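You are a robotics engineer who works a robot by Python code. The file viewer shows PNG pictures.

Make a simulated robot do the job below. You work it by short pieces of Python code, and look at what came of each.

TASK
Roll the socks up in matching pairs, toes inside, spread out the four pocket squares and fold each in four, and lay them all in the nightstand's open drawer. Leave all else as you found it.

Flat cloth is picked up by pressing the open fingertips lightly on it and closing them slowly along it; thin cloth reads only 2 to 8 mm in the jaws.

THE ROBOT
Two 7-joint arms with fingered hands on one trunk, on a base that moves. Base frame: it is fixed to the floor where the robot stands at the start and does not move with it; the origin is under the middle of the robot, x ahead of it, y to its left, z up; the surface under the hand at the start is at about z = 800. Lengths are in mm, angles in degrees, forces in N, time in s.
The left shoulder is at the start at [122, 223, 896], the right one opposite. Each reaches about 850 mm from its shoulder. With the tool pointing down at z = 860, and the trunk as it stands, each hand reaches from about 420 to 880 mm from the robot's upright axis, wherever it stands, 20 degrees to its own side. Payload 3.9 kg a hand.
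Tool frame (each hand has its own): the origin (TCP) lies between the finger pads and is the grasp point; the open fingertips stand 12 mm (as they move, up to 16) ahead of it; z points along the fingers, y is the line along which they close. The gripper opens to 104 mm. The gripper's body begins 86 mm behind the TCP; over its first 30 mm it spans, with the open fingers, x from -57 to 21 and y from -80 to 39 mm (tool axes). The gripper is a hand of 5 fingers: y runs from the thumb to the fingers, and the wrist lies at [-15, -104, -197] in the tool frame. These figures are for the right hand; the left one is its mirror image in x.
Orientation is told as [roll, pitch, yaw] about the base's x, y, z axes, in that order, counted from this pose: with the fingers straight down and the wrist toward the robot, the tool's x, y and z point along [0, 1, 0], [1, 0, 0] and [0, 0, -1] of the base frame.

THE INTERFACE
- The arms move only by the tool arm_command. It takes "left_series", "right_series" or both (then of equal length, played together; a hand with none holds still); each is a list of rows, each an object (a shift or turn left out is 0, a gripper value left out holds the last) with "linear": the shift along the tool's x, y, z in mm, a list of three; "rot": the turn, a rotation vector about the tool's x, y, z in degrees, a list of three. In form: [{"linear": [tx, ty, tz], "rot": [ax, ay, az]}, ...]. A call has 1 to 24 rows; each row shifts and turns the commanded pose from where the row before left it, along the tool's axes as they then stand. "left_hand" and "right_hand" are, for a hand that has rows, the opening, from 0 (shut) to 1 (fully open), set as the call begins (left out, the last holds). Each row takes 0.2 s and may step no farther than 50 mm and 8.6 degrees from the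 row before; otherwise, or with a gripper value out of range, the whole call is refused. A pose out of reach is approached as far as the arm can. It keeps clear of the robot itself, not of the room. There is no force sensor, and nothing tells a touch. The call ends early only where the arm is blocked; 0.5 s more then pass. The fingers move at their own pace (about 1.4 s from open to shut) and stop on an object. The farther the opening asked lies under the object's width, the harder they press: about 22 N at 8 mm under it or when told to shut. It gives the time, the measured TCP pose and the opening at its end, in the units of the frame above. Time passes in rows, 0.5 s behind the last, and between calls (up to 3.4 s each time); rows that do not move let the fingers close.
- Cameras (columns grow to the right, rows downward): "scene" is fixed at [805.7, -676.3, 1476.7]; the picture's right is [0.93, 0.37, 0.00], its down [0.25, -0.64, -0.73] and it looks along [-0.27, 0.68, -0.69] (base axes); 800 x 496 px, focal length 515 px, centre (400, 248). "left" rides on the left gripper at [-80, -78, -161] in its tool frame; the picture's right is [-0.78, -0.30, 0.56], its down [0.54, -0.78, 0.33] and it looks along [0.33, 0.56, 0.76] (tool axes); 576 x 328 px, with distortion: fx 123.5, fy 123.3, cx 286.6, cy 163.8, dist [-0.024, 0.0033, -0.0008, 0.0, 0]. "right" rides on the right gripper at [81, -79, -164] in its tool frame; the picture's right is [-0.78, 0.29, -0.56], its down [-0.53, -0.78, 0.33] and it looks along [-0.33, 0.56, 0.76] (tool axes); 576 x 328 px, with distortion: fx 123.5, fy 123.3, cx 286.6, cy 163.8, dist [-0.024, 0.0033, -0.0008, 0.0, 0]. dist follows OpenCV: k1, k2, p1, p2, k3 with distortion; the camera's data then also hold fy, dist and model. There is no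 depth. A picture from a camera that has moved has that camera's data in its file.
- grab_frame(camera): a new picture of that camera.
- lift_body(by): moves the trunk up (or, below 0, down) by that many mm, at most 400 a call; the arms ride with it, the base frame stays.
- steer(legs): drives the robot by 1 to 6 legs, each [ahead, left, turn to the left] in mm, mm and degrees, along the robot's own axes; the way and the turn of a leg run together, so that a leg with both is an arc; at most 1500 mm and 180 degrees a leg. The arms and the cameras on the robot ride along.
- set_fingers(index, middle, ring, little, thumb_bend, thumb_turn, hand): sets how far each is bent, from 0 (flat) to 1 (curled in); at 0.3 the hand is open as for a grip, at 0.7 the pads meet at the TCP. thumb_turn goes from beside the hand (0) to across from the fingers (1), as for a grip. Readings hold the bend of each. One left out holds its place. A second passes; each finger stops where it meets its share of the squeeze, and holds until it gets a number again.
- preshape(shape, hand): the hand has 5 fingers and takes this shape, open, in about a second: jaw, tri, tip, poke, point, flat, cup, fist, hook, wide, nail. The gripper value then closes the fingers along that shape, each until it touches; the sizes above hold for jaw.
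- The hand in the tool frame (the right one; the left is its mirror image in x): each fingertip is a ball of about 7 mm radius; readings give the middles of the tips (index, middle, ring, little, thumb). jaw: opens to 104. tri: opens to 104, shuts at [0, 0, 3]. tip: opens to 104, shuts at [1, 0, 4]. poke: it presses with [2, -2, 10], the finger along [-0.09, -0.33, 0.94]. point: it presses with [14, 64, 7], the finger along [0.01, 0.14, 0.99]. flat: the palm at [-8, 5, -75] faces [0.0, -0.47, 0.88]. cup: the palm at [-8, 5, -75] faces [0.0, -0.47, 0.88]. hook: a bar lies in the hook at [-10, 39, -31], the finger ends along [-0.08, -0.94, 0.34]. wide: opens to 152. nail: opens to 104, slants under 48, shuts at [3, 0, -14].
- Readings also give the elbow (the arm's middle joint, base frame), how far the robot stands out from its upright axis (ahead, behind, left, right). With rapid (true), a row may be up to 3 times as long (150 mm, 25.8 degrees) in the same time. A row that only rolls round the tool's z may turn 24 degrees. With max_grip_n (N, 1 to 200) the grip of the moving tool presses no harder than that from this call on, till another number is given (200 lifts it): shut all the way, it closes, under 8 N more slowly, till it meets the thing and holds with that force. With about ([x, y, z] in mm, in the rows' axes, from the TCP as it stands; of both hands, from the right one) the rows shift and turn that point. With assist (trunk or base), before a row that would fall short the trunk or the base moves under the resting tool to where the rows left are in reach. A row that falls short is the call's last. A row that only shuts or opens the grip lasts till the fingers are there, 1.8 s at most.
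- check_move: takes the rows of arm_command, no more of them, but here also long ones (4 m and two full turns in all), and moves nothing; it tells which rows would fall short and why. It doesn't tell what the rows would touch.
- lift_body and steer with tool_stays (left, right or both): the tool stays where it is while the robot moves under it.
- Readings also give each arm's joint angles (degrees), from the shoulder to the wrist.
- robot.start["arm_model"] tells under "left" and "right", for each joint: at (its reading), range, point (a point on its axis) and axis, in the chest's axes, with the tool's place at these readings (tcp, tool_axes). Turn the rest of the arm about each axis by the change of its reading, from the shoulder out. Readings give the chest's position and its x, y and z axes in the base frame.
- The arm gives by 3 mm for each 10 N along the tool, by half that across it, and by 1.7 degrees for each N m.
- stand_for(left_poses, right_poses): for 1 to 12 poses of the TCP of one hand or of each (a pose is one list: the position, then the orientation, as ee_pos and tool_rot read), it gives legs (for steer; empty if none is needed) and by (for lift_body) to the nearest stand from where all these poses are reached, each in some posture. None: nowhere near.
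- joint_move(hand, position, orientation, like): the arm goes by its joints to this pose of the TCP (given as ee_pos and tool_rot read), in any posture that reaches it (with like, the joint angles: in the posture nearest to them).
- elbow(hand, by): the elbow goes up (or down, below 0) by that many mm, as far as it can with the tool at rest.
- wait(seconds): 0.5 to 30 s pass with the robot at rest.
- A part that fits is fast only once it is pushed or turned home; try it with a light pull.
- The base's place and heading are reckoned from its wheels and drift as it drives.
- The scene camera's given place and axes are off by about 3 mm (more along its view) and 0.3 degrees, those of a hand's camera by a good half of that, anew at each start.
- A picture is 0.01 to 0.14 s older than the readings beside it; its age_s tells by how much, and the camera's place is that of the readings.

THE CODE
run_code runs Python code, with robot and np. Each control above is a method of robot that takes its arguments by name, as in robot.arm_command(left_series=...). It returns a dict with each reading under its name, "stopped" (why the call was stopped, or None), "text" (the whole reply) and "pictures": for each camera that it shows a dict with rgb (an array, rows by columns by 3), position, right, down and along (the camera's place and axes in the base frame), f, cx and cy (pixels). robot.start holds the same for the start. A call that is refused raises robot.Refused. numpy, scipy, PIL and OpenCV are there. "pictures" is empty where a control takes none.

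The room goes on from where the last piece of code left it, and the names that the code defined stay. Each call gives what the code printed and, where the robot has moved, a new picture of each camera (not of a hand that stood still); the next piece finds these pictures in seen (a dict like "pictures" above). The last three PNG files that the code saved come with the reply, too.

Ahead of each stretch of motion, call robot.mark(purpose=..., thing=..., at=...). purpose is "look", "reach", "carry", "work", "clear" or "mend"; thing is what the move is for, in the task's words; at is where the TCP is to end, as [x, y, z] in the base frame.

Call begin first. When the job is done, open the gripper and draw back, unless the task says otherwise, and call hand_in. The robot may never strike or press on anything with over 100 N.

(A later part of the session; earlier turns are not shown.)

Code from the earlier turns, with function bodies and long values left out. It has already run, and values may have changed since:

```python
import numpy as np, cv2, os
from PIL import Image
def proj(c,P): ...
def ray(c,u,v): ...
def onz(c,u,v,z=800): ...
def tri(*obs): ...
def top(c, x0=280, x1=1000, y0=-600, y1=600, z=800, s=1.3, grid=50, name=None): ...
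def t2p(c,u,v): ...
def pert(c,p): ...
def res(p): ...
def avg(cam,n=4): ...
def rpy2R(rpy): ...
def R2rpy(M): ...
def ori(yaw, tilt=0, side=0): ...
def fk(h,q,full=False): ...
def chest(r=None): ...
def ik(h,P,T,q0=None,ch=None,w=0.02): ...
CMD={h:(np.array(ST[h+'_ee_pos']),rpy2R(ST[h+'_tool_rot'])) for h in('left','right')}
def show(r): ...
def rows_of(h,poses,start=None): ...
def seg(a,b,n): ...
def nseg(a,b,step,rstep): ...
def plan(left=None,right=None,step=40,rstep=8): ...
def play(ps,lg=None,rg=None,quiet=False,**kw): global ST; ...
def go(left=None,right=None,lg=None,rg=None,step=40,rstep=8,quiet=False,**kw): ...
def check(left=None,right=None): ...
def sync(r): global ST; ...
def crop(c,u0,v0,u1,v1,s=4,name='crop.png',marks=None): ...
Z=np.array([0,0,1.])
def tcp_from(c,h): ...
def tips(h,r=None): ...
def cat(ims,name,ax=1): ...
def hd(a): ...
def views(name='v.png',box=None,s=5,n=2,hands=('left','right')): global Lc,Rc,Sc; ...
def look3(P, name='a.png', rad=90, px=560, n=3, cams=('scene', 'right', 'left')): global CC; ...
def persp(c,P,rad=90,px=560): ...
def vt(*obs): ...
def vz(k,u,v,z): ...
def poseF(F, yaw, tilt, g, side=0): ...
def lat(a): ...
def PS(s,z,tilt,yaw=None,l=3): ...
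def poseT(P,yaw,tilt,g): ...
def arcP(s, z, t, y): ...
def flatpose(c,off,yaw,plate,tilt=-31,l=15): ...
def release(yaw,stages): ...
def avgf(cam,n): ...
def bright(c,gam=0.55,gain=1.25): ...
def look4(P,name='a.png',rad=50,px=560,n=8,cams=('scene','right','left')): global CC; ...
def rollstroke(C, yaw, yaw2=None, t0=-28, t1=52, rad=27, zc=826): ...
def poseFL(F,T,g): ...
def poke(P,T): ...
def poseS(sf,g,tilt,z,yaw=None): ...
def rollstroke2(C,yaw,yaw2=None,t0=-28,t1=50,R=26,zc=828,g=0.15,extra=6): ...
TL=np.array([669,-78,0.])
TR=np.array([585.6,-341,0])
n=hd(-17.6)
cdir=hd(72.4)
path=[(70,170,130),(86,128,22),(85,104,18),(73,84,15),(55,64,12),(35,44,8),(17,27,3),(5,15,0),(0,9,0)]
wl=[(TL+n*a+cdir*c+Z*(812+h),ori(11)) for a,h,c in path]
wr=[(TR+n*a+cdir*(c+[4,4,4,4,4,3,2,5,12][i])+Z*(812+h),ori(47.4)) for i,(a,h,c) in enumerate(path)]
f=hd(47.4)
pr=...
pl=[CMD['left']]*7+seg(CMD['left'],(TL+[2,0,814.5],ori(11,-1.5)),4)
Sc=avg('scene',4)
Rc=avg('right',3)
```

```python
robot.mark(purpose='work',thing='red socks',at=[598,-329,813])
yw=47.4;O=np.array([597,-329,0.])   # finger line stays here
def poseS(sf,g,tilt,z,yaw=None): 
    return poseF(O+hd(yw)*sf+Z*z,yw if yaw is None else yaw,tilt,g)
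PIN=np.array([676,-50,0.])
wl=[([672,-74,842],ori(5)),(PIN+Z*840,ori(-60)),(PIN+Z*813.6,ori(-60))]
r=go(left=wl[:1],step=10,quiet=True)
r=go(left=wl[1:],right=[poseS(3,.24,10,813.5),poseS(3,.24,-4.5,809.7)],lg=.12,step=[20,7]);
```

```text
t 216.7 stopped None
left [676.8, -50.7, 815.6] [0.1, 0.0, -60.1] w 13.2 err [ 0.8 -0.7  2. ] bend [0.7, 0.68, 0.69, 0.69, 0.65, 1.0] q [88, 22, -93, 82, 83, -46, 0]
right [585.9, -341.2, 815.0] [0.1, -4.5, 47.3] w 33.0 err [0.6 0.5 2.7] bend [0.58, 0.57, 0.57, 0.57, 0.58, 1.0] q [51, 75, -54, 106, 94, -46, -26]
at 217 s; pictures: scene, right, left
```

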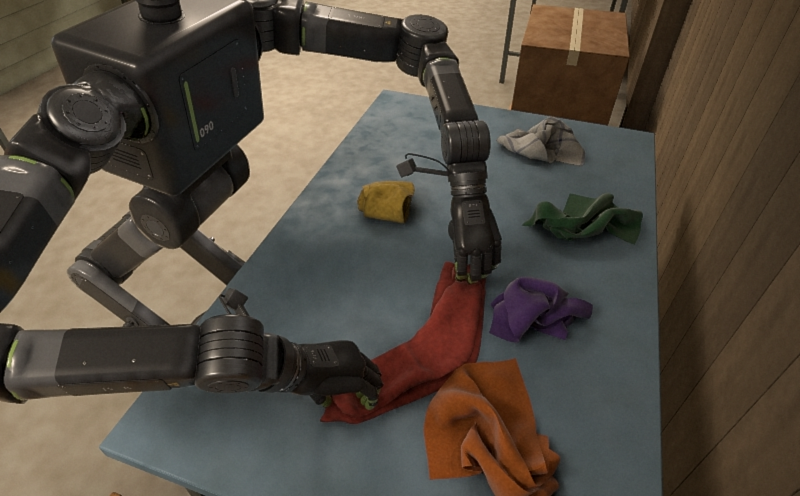

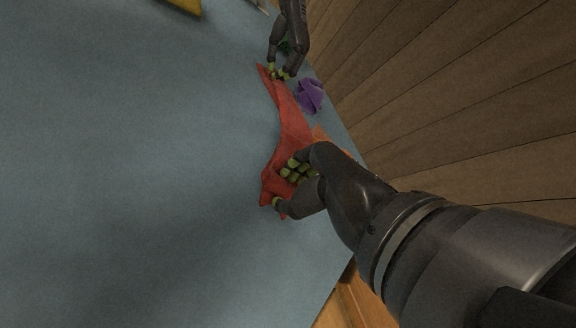

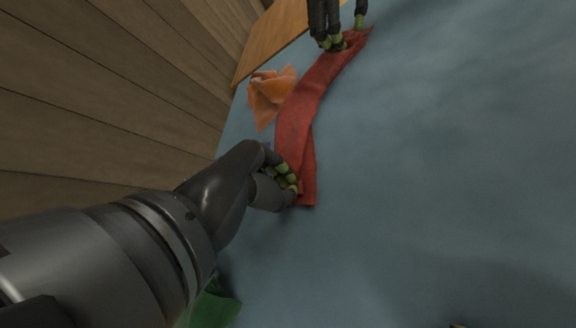

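```python
print(tips('right').round(1))
look3([590,-340,810],'c.png',rad=70)
```

```text
[[ 598.  -319.6  813.7]
 [ 611.3 -331.5  813.6]
 [ 622.8 -343.2  816.8]
 [ 634.9 -352.   829. ]
 [ 569.4 -359.3  810. ]]
at 217 s; pictures: c.png
```

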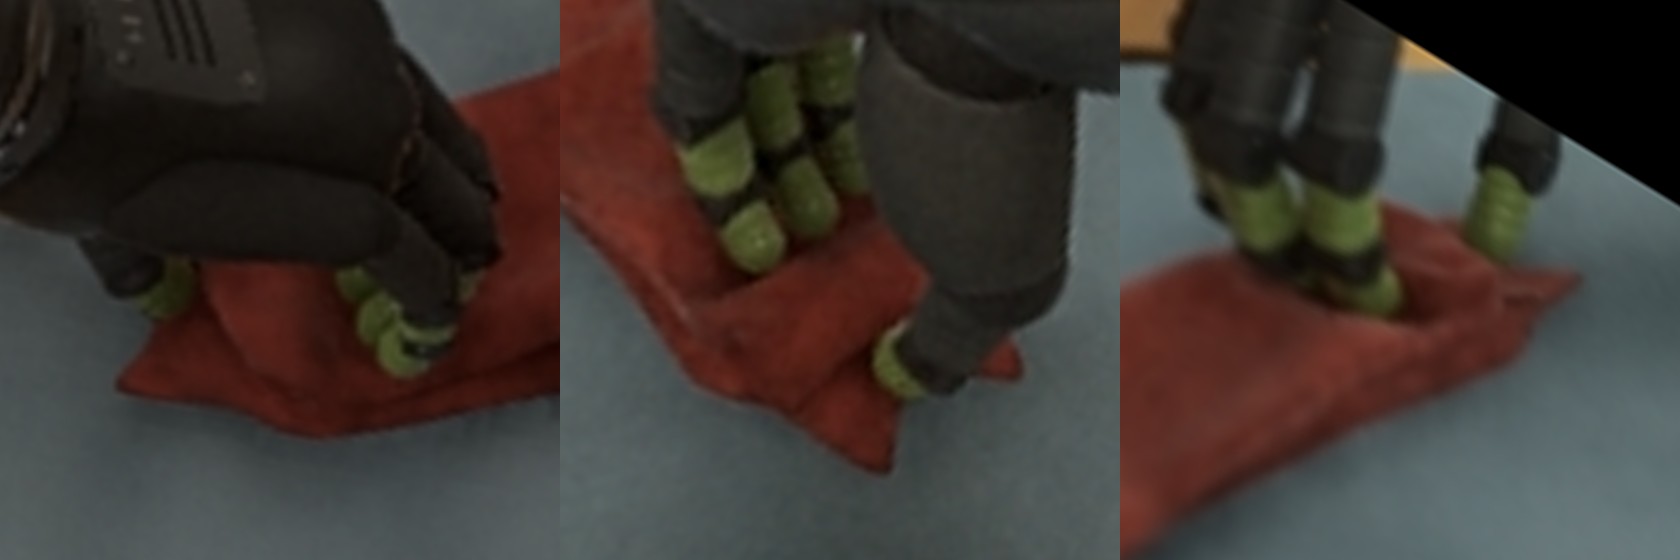

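```python
A=CMD['right'][0]*[1,1,0]
r=play(dict(right=seg((A+Z*812.3,ori(yw,-6)),(A+hd(yw)*19+Z*812.6,ori(yw,-6)),3)+[(A+hd(yw)*19+Z*812.6,ori(yw,-6))]),rg=0,max_grip_n=7);print(tips('right').round(1))
look3([600,-328,812],'b.png',rad=60)
B=CMD['right'][0]*[1,1,0]
ps=[(B+hd(yw)*s+Z*z,ori(yw,t)) for s,z,t in[(1,820,0),(5,830,8),(12,840,16),(22,846,24)]]
r=play(dict(right=ps));
look3(B+hd(yw)*15+Z*825,'c.png',rad=60)
```

```text
t 218.2 stopped None
left [676.7, -51.0, 816.2] [0.1, -0.1, -60.1] w 10.9 err [ 0.7 -1.   2.6] bend [0.69, 0.68, 0.7, 0.7, 0.66, 1.0] q [88, 22, -93, 82, 83, -46, 0]
right [599.2, -326.7, 815.3] [0.0, -6.1, 47.2] w 0.0 err [1.  1.  2.7] bend [0.67, 0.69, 0.7, 0.71, 0.7, 1.0] q [52, 72, -54, 106, 92, -46, -25]
[[ 598.3 -317.7  811. ]
 [ 612.1 -329.1  811.2]
 [ 624.3 -340.7  816.1]
 [ 633.5 -351.1  828.8]
 [ 592.2 -334.3  810.3]]
t 220.2 stopped None
left [676.7, -51.3, 816.2] [0.1, 0.0, -60.1] w 10.6 err [ 0.7 -1.3  2.6] bend [0.69, 0.68, 0.7, 0.7, 0.66, 1.0] q [88, 22, -93, 82, 83, -46, 0]
right [613.4, -311.4, 846.0] [0.2, 23.9, 47.5] w 0.0 err [0.3 0.1 0. ] bend [0.69, 0.7, 0.72, 0.72, 0.7, 1.0] q [73, 52, -62, 94, 78, -87, -9]
at 220 s; pictures: scene, right, b.png, c.png
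```

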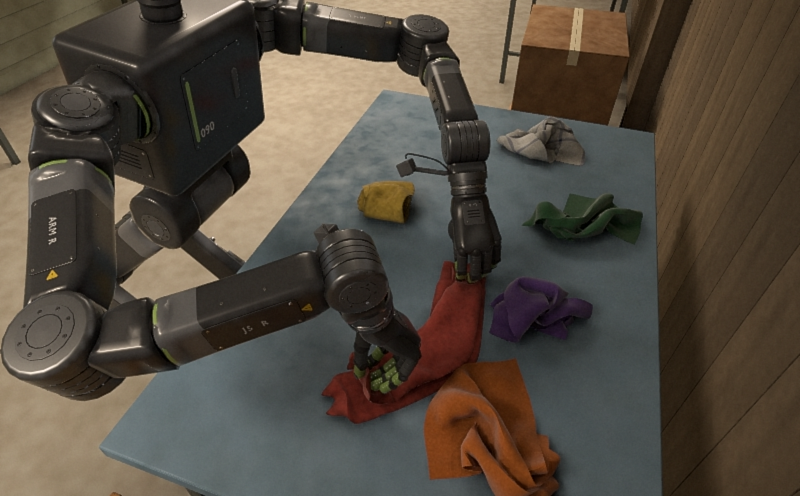

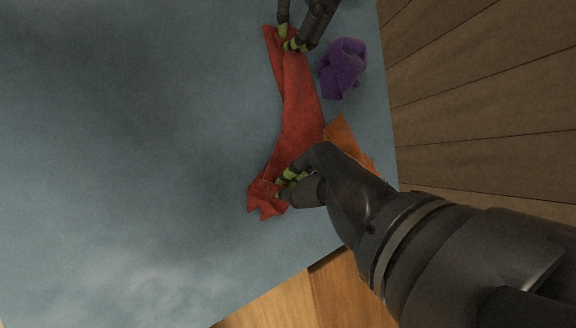

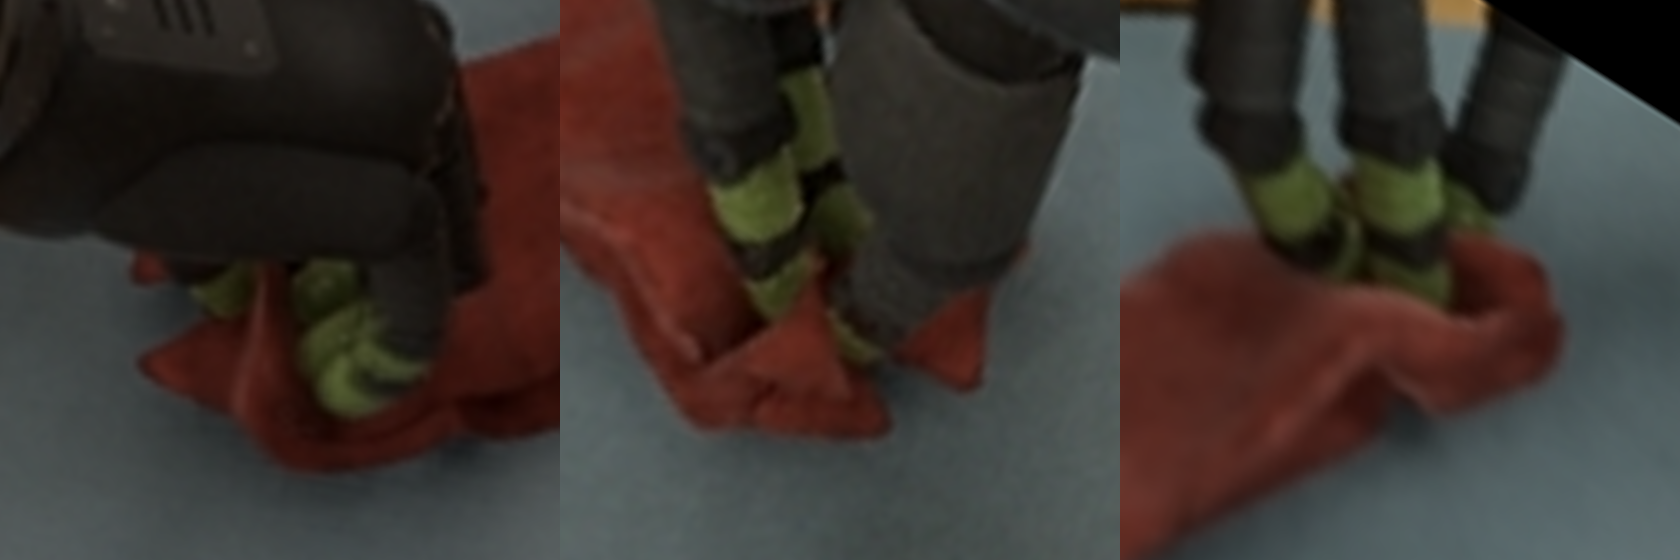

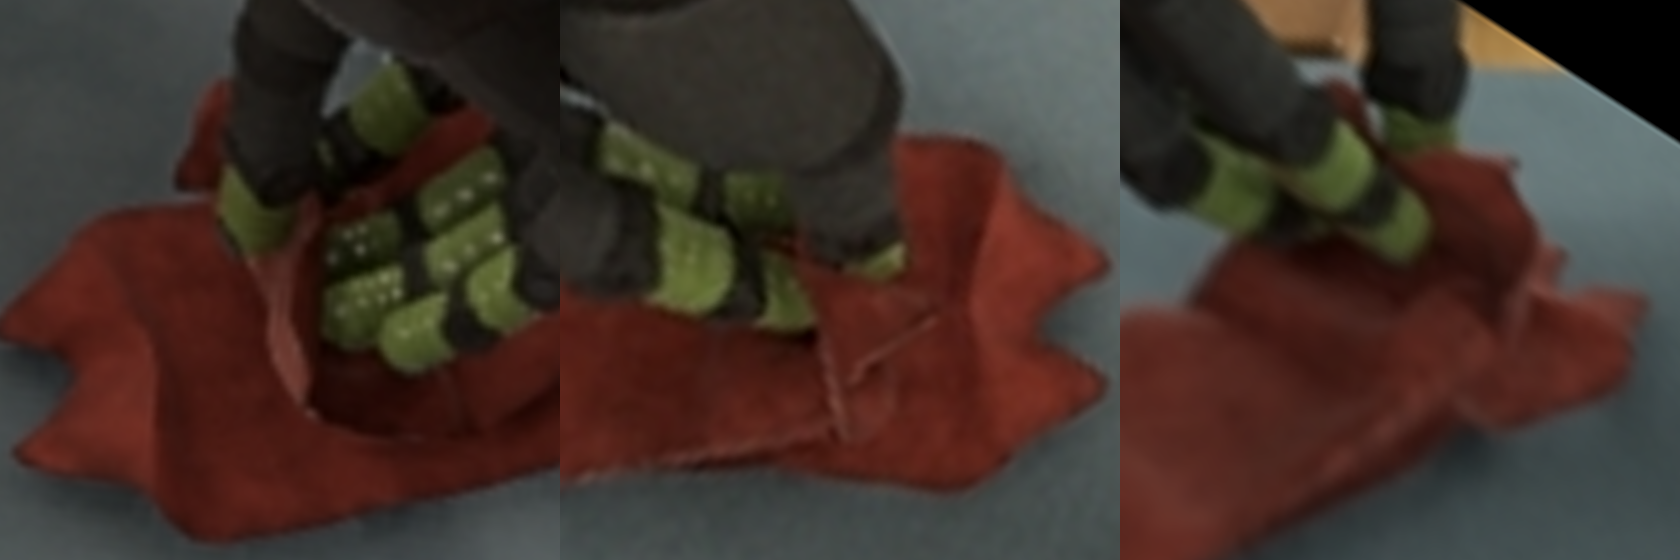

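```python
print(vt(('scene',75,375),('right',1035,325)),vz('scene',75,375,805),vz('right',1035,325,805))
cat([top(CC[k],530,680,-410,-260,805,4) for k in('scene','right')],'top.png')
```

```text
(array([ 575. , -347.9,  804. ]), [0.3, 0.3]) [ 575.  -348.5  805. ] [ 575.1 -347.3  805. ]
at 220 s; pictures: top.png
```

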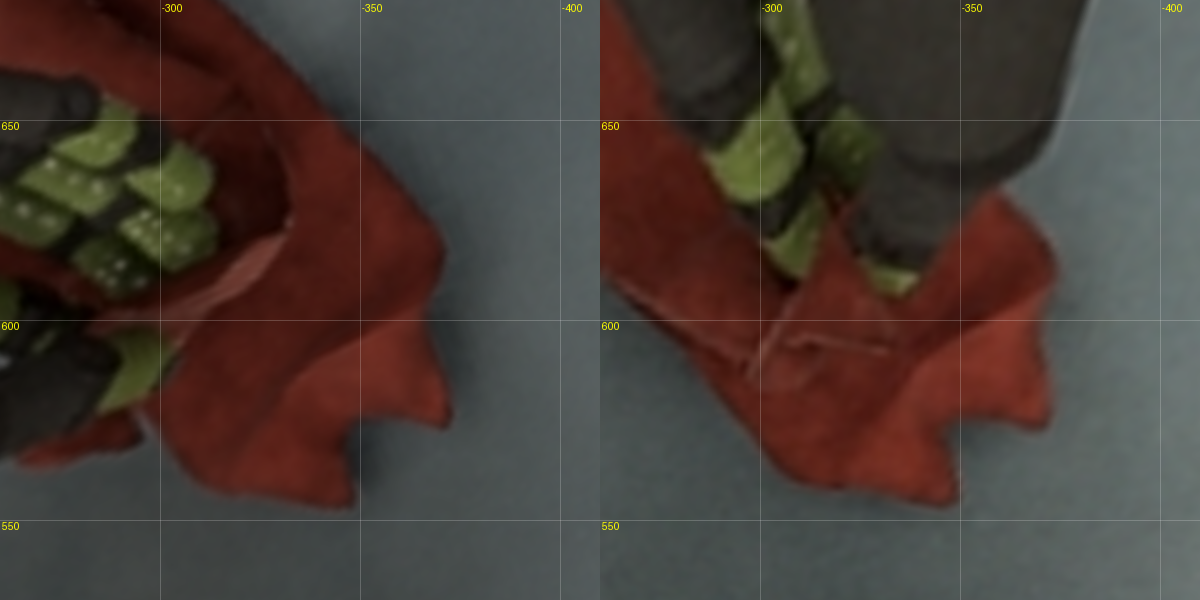

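```python
robot.mark(purpose='mend',thing='red socks',at=[618,-305,813])
N=np.array([575,-348,0.]);yw=45
def PN(s,z,t,l=3): return (N+hd(yw)*s+lat(yw)*l+Z*z,ori(yw,t))
r=play(dict(right=[PN(42,842,20),PN(33,834,16),PN(29,827,12),PN(31,823,7)]),quiet=True)
r=play(dict(right=[PN(35,826,2),PN(40,826,-3),PN(40,822,-3.5)]),rg=.4,quiet=True)
r=play(dict(right=[PN(40,816,-3.5),PN(40,811.8,-3.5)]));print(tips('right').round(1))
look3(N+hd(yw)*35+Z*812,'b.png',rad=60)
r=play(dict(right=seg(CMD['right'],PN(56,812.2,-4.5),3)+[PN(56,812.2,-4.5)]),rg=0,max_grip_n=7);print(tips('right').round(1))
look3(N+hd(yw)*50+Z*812,'c.png',rad=60)
```

```text
t 223.7 stopped None
left [676.6, -51.0, 816.2] [0.1, -0.1, -60.1] w 10.6 err [ 0.6 -1.   2.6] bend [0.68, 0.67, 0.7, 0.7, 0.66, 1.0] q [88, 22, -93, 82, 83, -46, 0]
right [601.9, -317.2, 814.9] [0.0, -3.7, 45.1] w 41.9 err [0.7 0.4 3.1] bend [0.54, 0.54, 0.54, 0.54, 0.53, 1.0] q [52, 70, -54, 106, 86, -49, -17]
[[ 617.6 -292.8  812.8]
 [ 629.9 -305.   813.2]
 [ 641.6 -316.6  816.7]
 [ 652.4 -325.3  828.3]
 [ 581.3 -337.2  809.3]]
t 225.0 stopped None
left [676.7, -51.0, 816.2] [0.1, -0.1, -60.1] w 10.6 err [ 0.7 -1.   2.6] bend [0.68, 0.67, 0.7, 0.7, 0.66, 1.0] q [88, 22, -93, 82, 83, -46, 0]
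right [613.3, -305.4, 815.4] [0.1, -4.7, 45.0] w 8.9 err [0.8 0.9 3.2] bend [0.66, 0.68, 0.65, 0.68, 0.65, 1.0] q [53, 67, -54, 105, 84, -49, -16]
[[ 617.  -292.   812.5]
 [ 628.9 -305.5  812.1]
 [ 642.9 -315.2  816.3]
 [ 652.3 -327.6  828.3]
 [ 603.8 -315.2  810.5]]
at 226 s; pictures: scene, right, b.png, c.png
```

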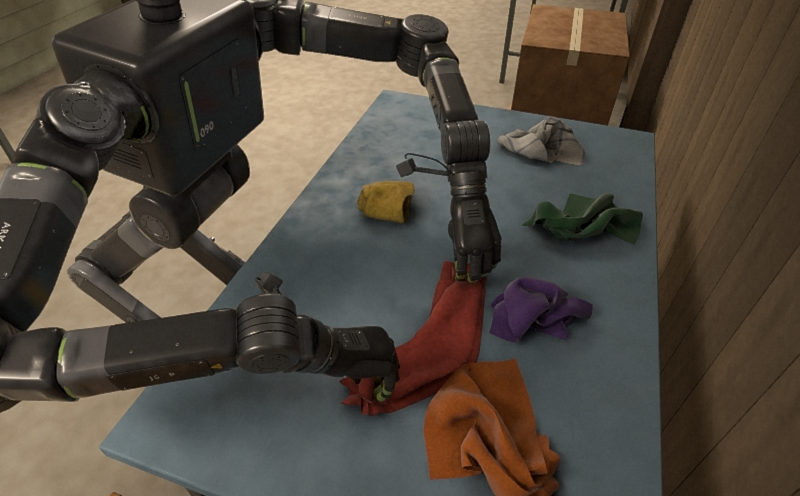

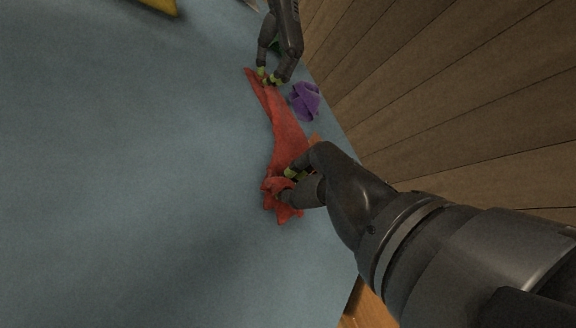

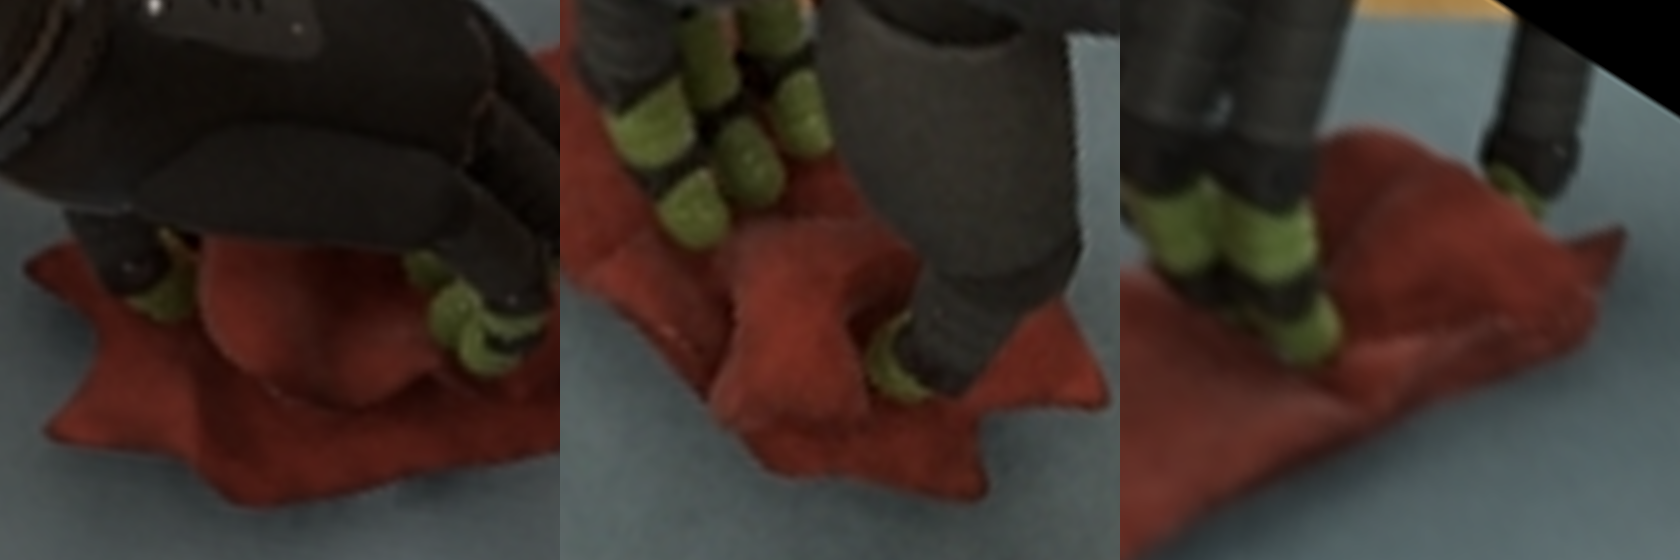

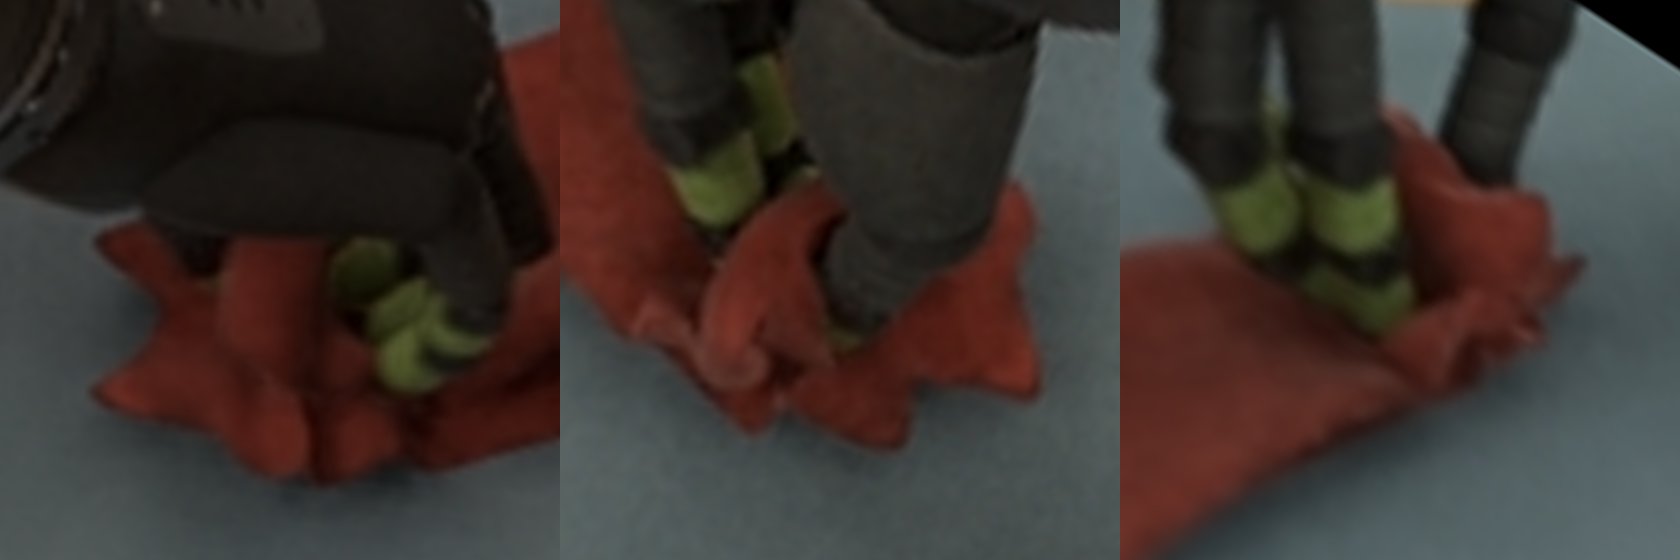

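```python
robot.mark(purpose='work',thing='red socks',at=[645,-272,830])
B=CMD['right'][0]*[1,1,0]
ps=[(B+hd(yw)*s+Z*z,ori(yw,t)) for s,z,t in[(0,820,0),(3,829,8),(8,837,16),(15,841,24),(24,841,32),(33,837,39),(41,833,45)]]
r=play(dict(right=ps));print(tips('right').round(1))
look3(B+hd(yw)*25+Z*820,'c.png',rad=65)
```

```text
t 228.2 stopped None
left [676.7, -51.0, 816.2] [0.1, -0.1, -60.1] w 10.6 err [ 0.7 -1.   2.6] bend [0.69, 0.68, 0.7, 0.7, 0.66, 1.0] q [88, 22, -93, 82, 83, -46, 0]
right [642.1, -276.6, 833.1] [0.1, 44.7, 45.2] w 0.0 err [0.6 0.7 0.1] bend [0.68, 0.7, 0.72, 0.72, 0.7, 1.0] q [81, 31, -72, 71, 73, -102, -8]
[[ 638.6 -272.   825.5]
 [ 649.1 -284.   825.9]
 [ 660.9 -297.8  833.1]
 [ 679.4 -298.9  840.2]
 [ 634.6 -284.4  838.6]]
at 228 s; pictures: scene, right, c.png
```

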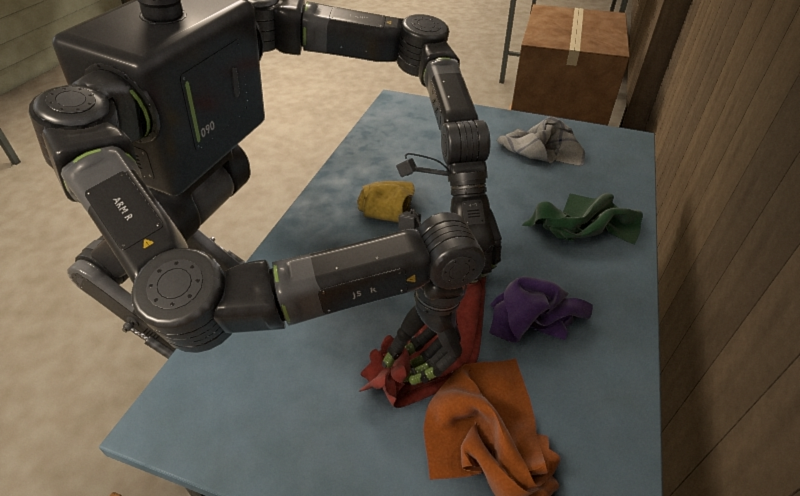

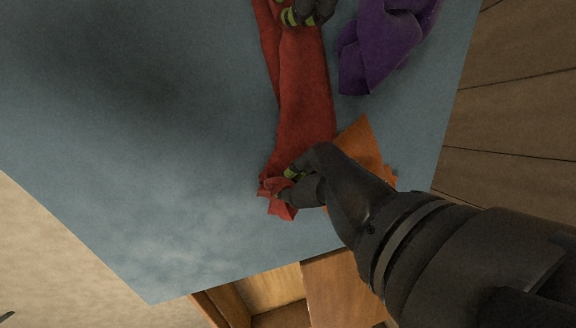

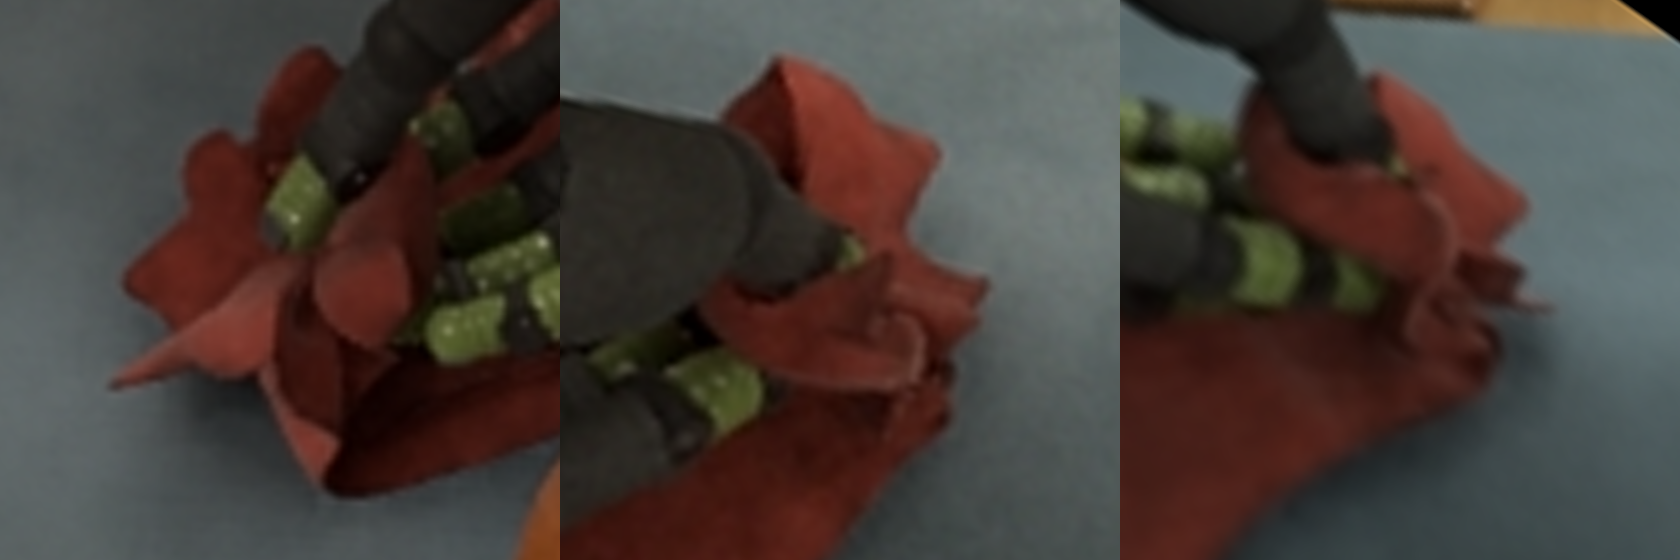

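```python
ps=[(B+hd(yw)*s+Z*z,ori(yw,t)) for s,z,t in[(48,831,48),(55,830,50)]]
r=play(dict(right=ps),quiet=True)
ps=[(B+hd(yw)*s+Z*z,ori(yw,t)) for s,z,t in[(58,836,50),(65,838,49),(73,839,47),(81,843,43),(86,854,36),(84,866,28)]]
r=play(dict(right=ps),rg=.2);print(tips('right').round(1))
look3(B+hd(yw)*45+Z*812,'c.png',rad=70)
cat([top(CC[k],560,760,-360,-180,806,3.4) for k in('scene','right')],'top.png')
```

```text
t 230.7 stopped None
left [676.8, -51.0, 816.2] [0.1, -0.1, -60.1] w 10.6 err [ 0.8 -1.   2.6] bend [0.69, 0.68, 0.7, 0.7, 0.66, 1.0] q [88, 22, -93, 82, 83, -46, 0]
right [672.2, -247.1, 865.4] [-0.1, 28.0, 45.1] w 20.8 err [ 0.3 -0.2 -0.6] bend [0.62, 0.62, 0.62, 0.62, 0.62, 1.0] q [81, 35, -66, 77, 75, -93, -7]
[[ 677.  -233.   853.1]
 [ 690.  -244.4  853.5]
 [ 703.6 -255.6  857.2]
 [ 718.9 -260.3  866.4]
 [ 659.7 -260.5  871. ]]
at 231 s; pictures: scene, right, c.png, top.png
```

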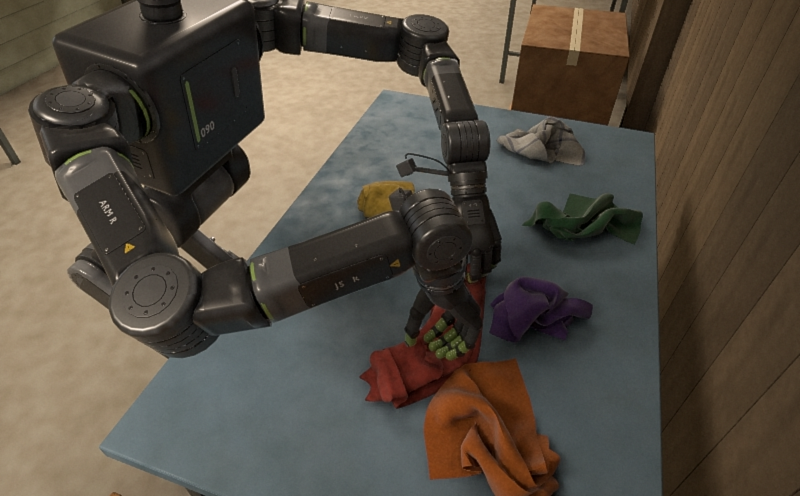

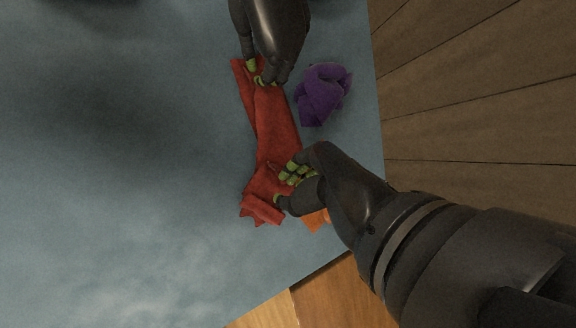

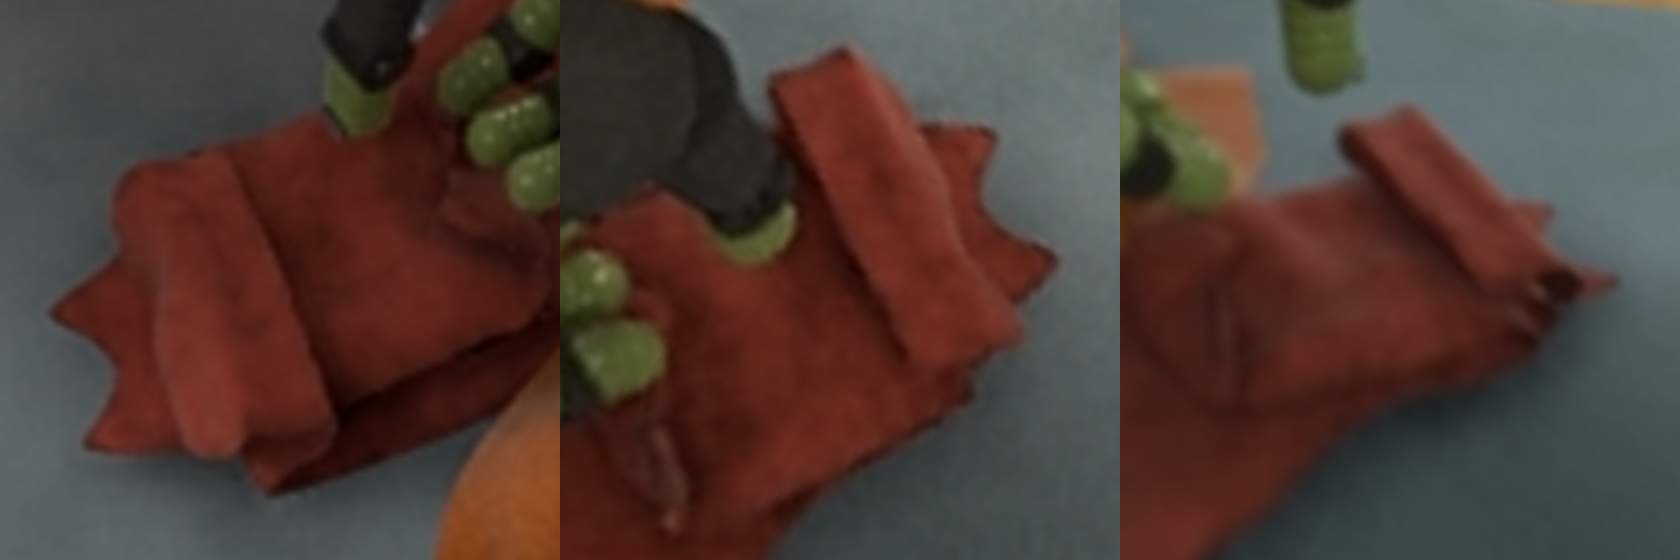

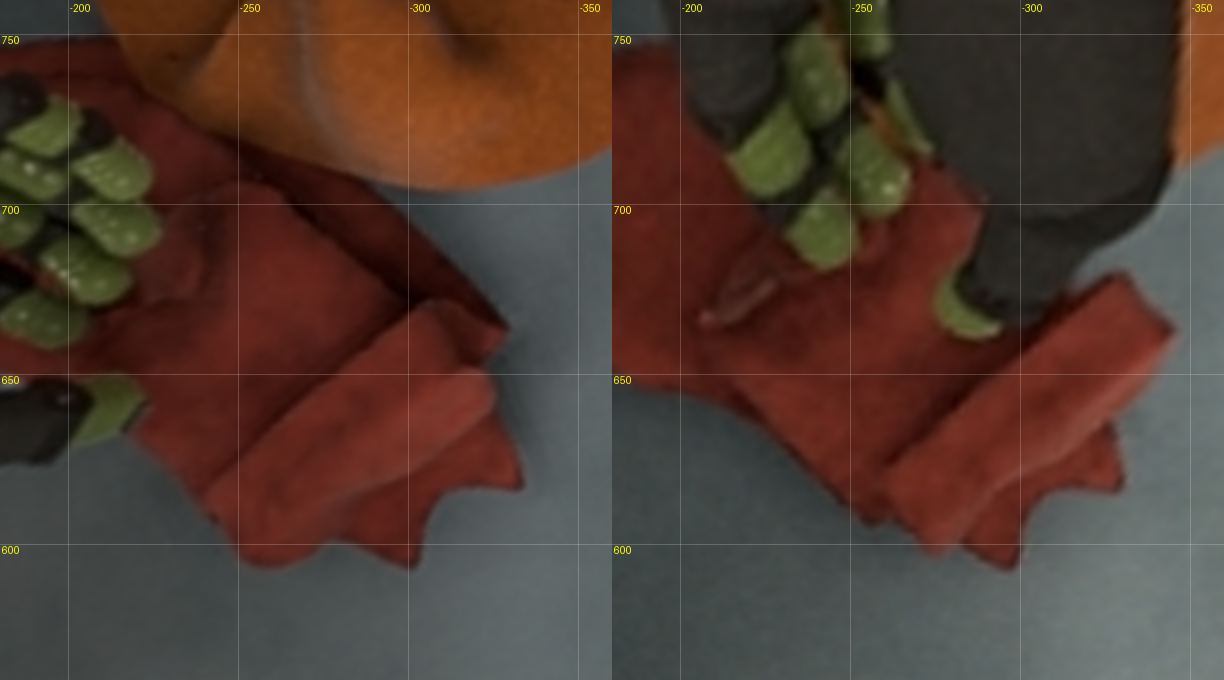

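```python
import inspect
print(CMD, O, yw)
look4([635,-290,812],'a.png',rad=110)
```

```text
{'left': (array([676. , -50. , 813.6]), array([[ 0.8660254,  0.5      ,  0.       ],
       [ 0.5      , -0.8660254,  0.       ],
       [ 0.       ,  0.       , -1.       ]])), 'right': (array([ 671.87362902, -246.88373029,  866.        ]), array([[-0.70710678,  0.62433823, -0.33196653],
       [ 0.70710678,  0.62433823, -0.33196653],
       [ 0.        , -0.46947156, -0.88294759]]))} [ 597. -329.    0.] 45
at 231 s; pictures: a.png
```

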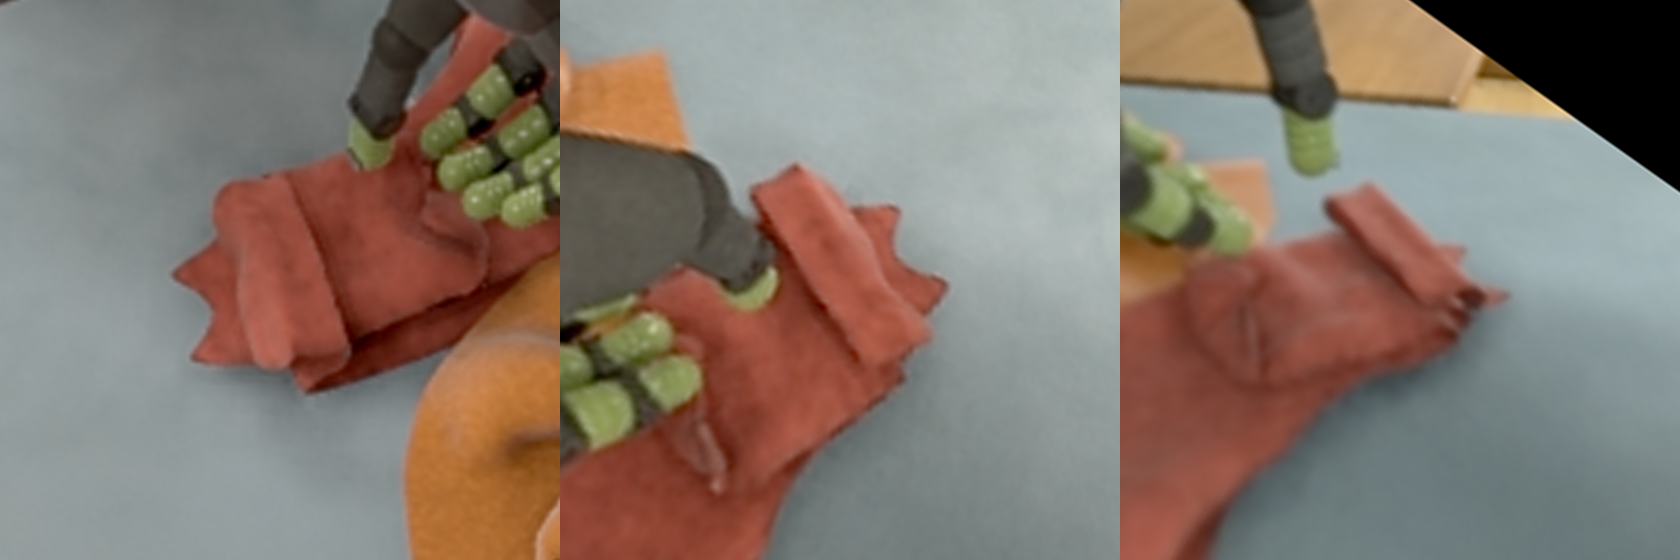

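```python
Sc=avg('scene',4)
Image.fromarray(Sc['rgb'].astype(np.uint8)).resize((1600,992),Image.BICUBIC).save('s.png')
top(Sc,520,800,-420,0,z=808,s=3,name='t.png')
print(tips('right').round(1))
print('horn1',vt(('scene',175,272),('right',897,207),('left',1466,247)))
print('horn2',vt(('scene',193,360),('right',945,282),('left',1507,295)))
print('ridge L',vt(('scene',285,178),('right',752,188),('left',1328,203)))
print('ridge L2',vt(('scene',225,190),('right',798,165),('left',1370,183)))
print('ridge R',vt(('scene',348,345),('right',865,365),('left',1425,303)))
print('ridge R2',vt(('scene',275,365),('right',928,322),('left',1470,290)))
```

```text
[[ 677.  -233.   853.1]
 [ 690.  -244.4  853.5]
 [ 703.6 -255.6  857.2]
 [ 718.9 -260.3  866.4]
 [ 659.7 -260.5  871. ]]
horn1 (array([ 610. , -313. ,  824.9]), [9.8, 8.2, 7.0])
horn2 (array([ 598.9, -317.4,  784. ]), [12.4, 11.4, 9.3])
ridge L (array([ 651. , -281.3,  864.2]), [18.4, 16.7, 16.9])
ridge L2 (array([ 637.1, -294.7,  865.6]), [22.1, 15.6, 16.5])
ridge R (array([ 636.9, -282.8,  786.8]), [28.9, 23.3, 20.8])
ridge R2 (array([ 615.8, -302.8,  786. ]), [26.8, 23.7, 15.9])
at 231 s; pictures: s.png, t.png
```

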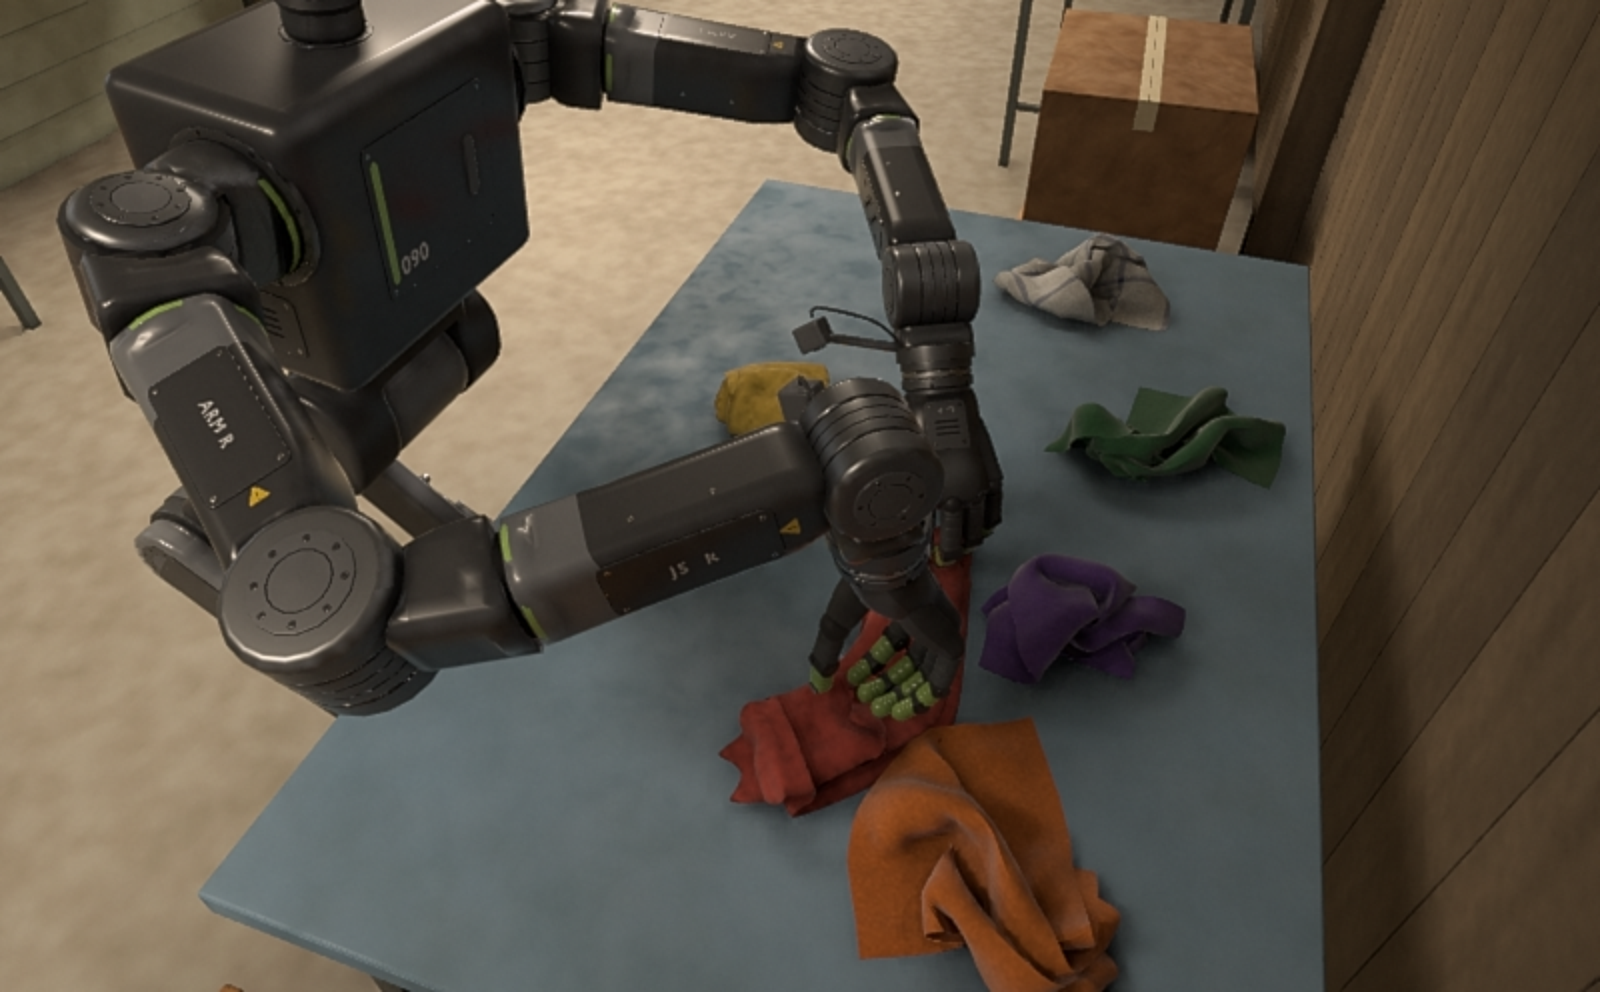

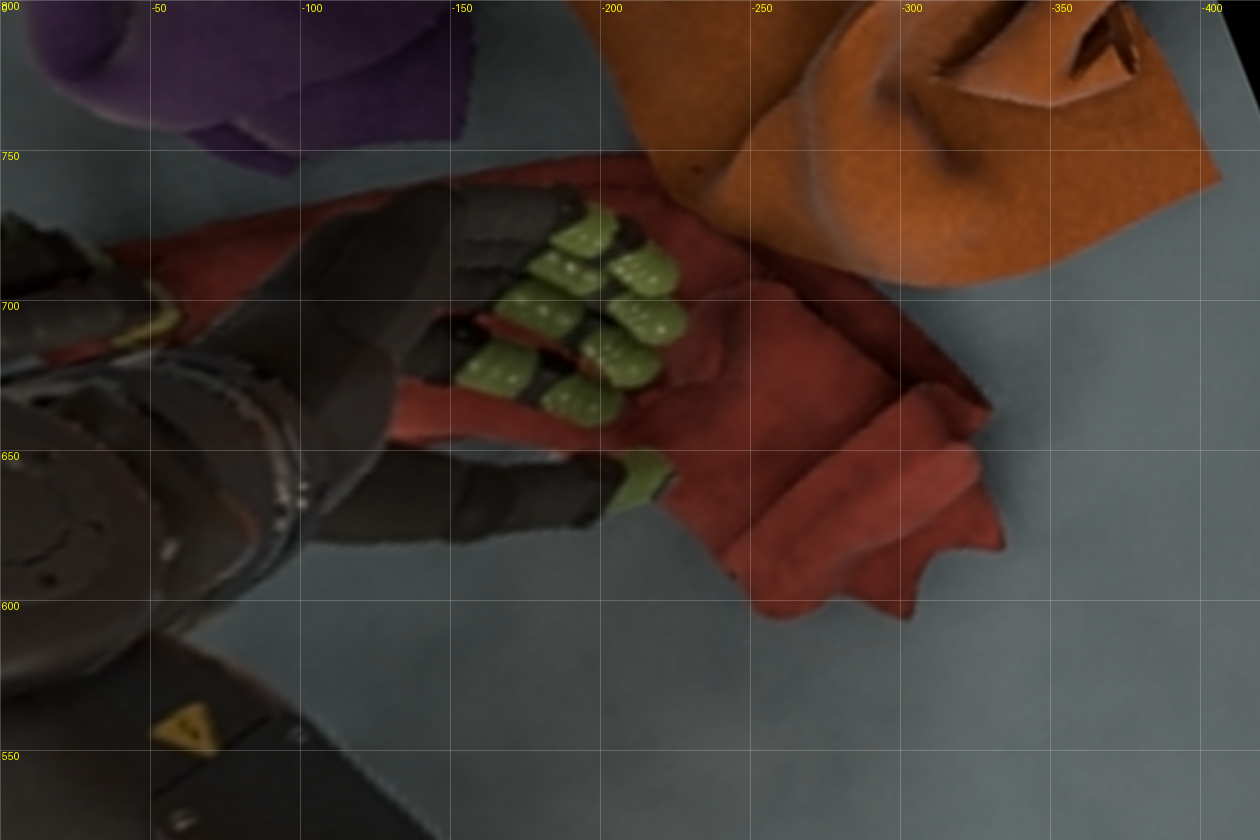

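```python
def SL(P): 
    P=np.asarray(P,float);return np.array([(P-O)@hd(yw),(P-O)@lat(yw),P[2]]).round(1)
for n,obs in dict(hornO=(('scene',193,360),('right',897,207),('left',1466,247)),
 hornI=(('scene',175,272),('right',945,282),('left',1507,295)),
 ridgeOf=(('scene',348,345),('right',752,188),('left',1328,203)),
 ridgeOb=(('scene',275,365),('right',798,165),('left',1370,183)),
 ridgeIf=(('scene',285,178),('right',865,365),('left',1425,303)),
 ridgeIb=(('scene',222,195),('right',928,322),('left',1470,290))).items():
    p,e=vt(*obs);print(n,p,e,SL(p))
for p in [(607,-258,805),(664,-329,805),(680,-238,810),(613,-307,803)]: print(SL(p))
```

```text
hornO [ 616.6 -332.4  805. ] [0.9, 1.5, 1.6] [ 11.5 -16.3 805. ]
hornI [ 593.5 -299.1  805.1] [0.3, 0.6, 0.5] [ 18.7  23.6 805.1]
ridgeOf [ 673.5 -316.2  828.8] [0.9, 0.1, 1.0] [ 63.1 -45.  828.8]
ridgeOb [ 656.6 -332.7  829.9] [4.4, 3.5, 3.2] [ 39.5 -44.8 829.9]
ridgeIf [ 619.6 -253.4  825.9] [1.3, 1.2, 2.4] [ 69.4  37.5 825.9]
ridgeIb [ 602.  -270.9  825. ] [0.8, 2.1, 2.7] [ 44.6  37.5 825. ]
[ 57.3  43.1 805. ]
[ 47.4 -47.4 805. ]
[123.    5.7 810. ]
[ 26.9   4.2 803. ]
at 231 s; pictures: none, as the robot has not moved
```

```python
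def PT(s,z,tilt,g,l=0,yaw=None): return poseT(O+hd(yw)*s+lat(yw)*l+Z*z,yw if yaw is None else yaw,tilt,g)
g=.45
robot.mark(purpose='work',thing='red socks: turn the outer toe forward',at=PT(122,838,-12,g)[0].round().tolist())
way=[PT(55,862,8,g,2),PT(25,850,-12,g,2),PT(16,828,-22,g,2),PT(20,816,-22,g,2),PT(36,817,-22,g,2),PT(50,823,-21,g,2),PT(75,823.5,-19,g,2),PT(102,823,-17,g,2),PT(118,825,-15,g,2),PT(122,845,-12,g,2)]
go(right=way,rg=g,step=[40,40,30,20,14,14,14,14,14,25])
look4([650,-280,812],'a.png',rad=110)
```

```text
t 235.6 stopped None
left [676.8, -51.1, 816.2] [0.1, 0.0, -60.1] w 10.6 err [ 0.8 -1.1  2.6] bend [0.69, 0.68, 0.7, 0.7, 0.66, 1.0] q [88, 22, -93, 82, 83, -46, 0]
right [703.0, -221.0, 853.5] [0.1, -11.9, 44.9] w 46.5 err [ 0.2 -0.6 -0.9] bend [0.52, 0.52, 0.52, 0.52, 0.52, 1.0] q [62, 49, -54, 94, 78, -51, -12]
at 236 s; pictures: scene, right, a.png
```

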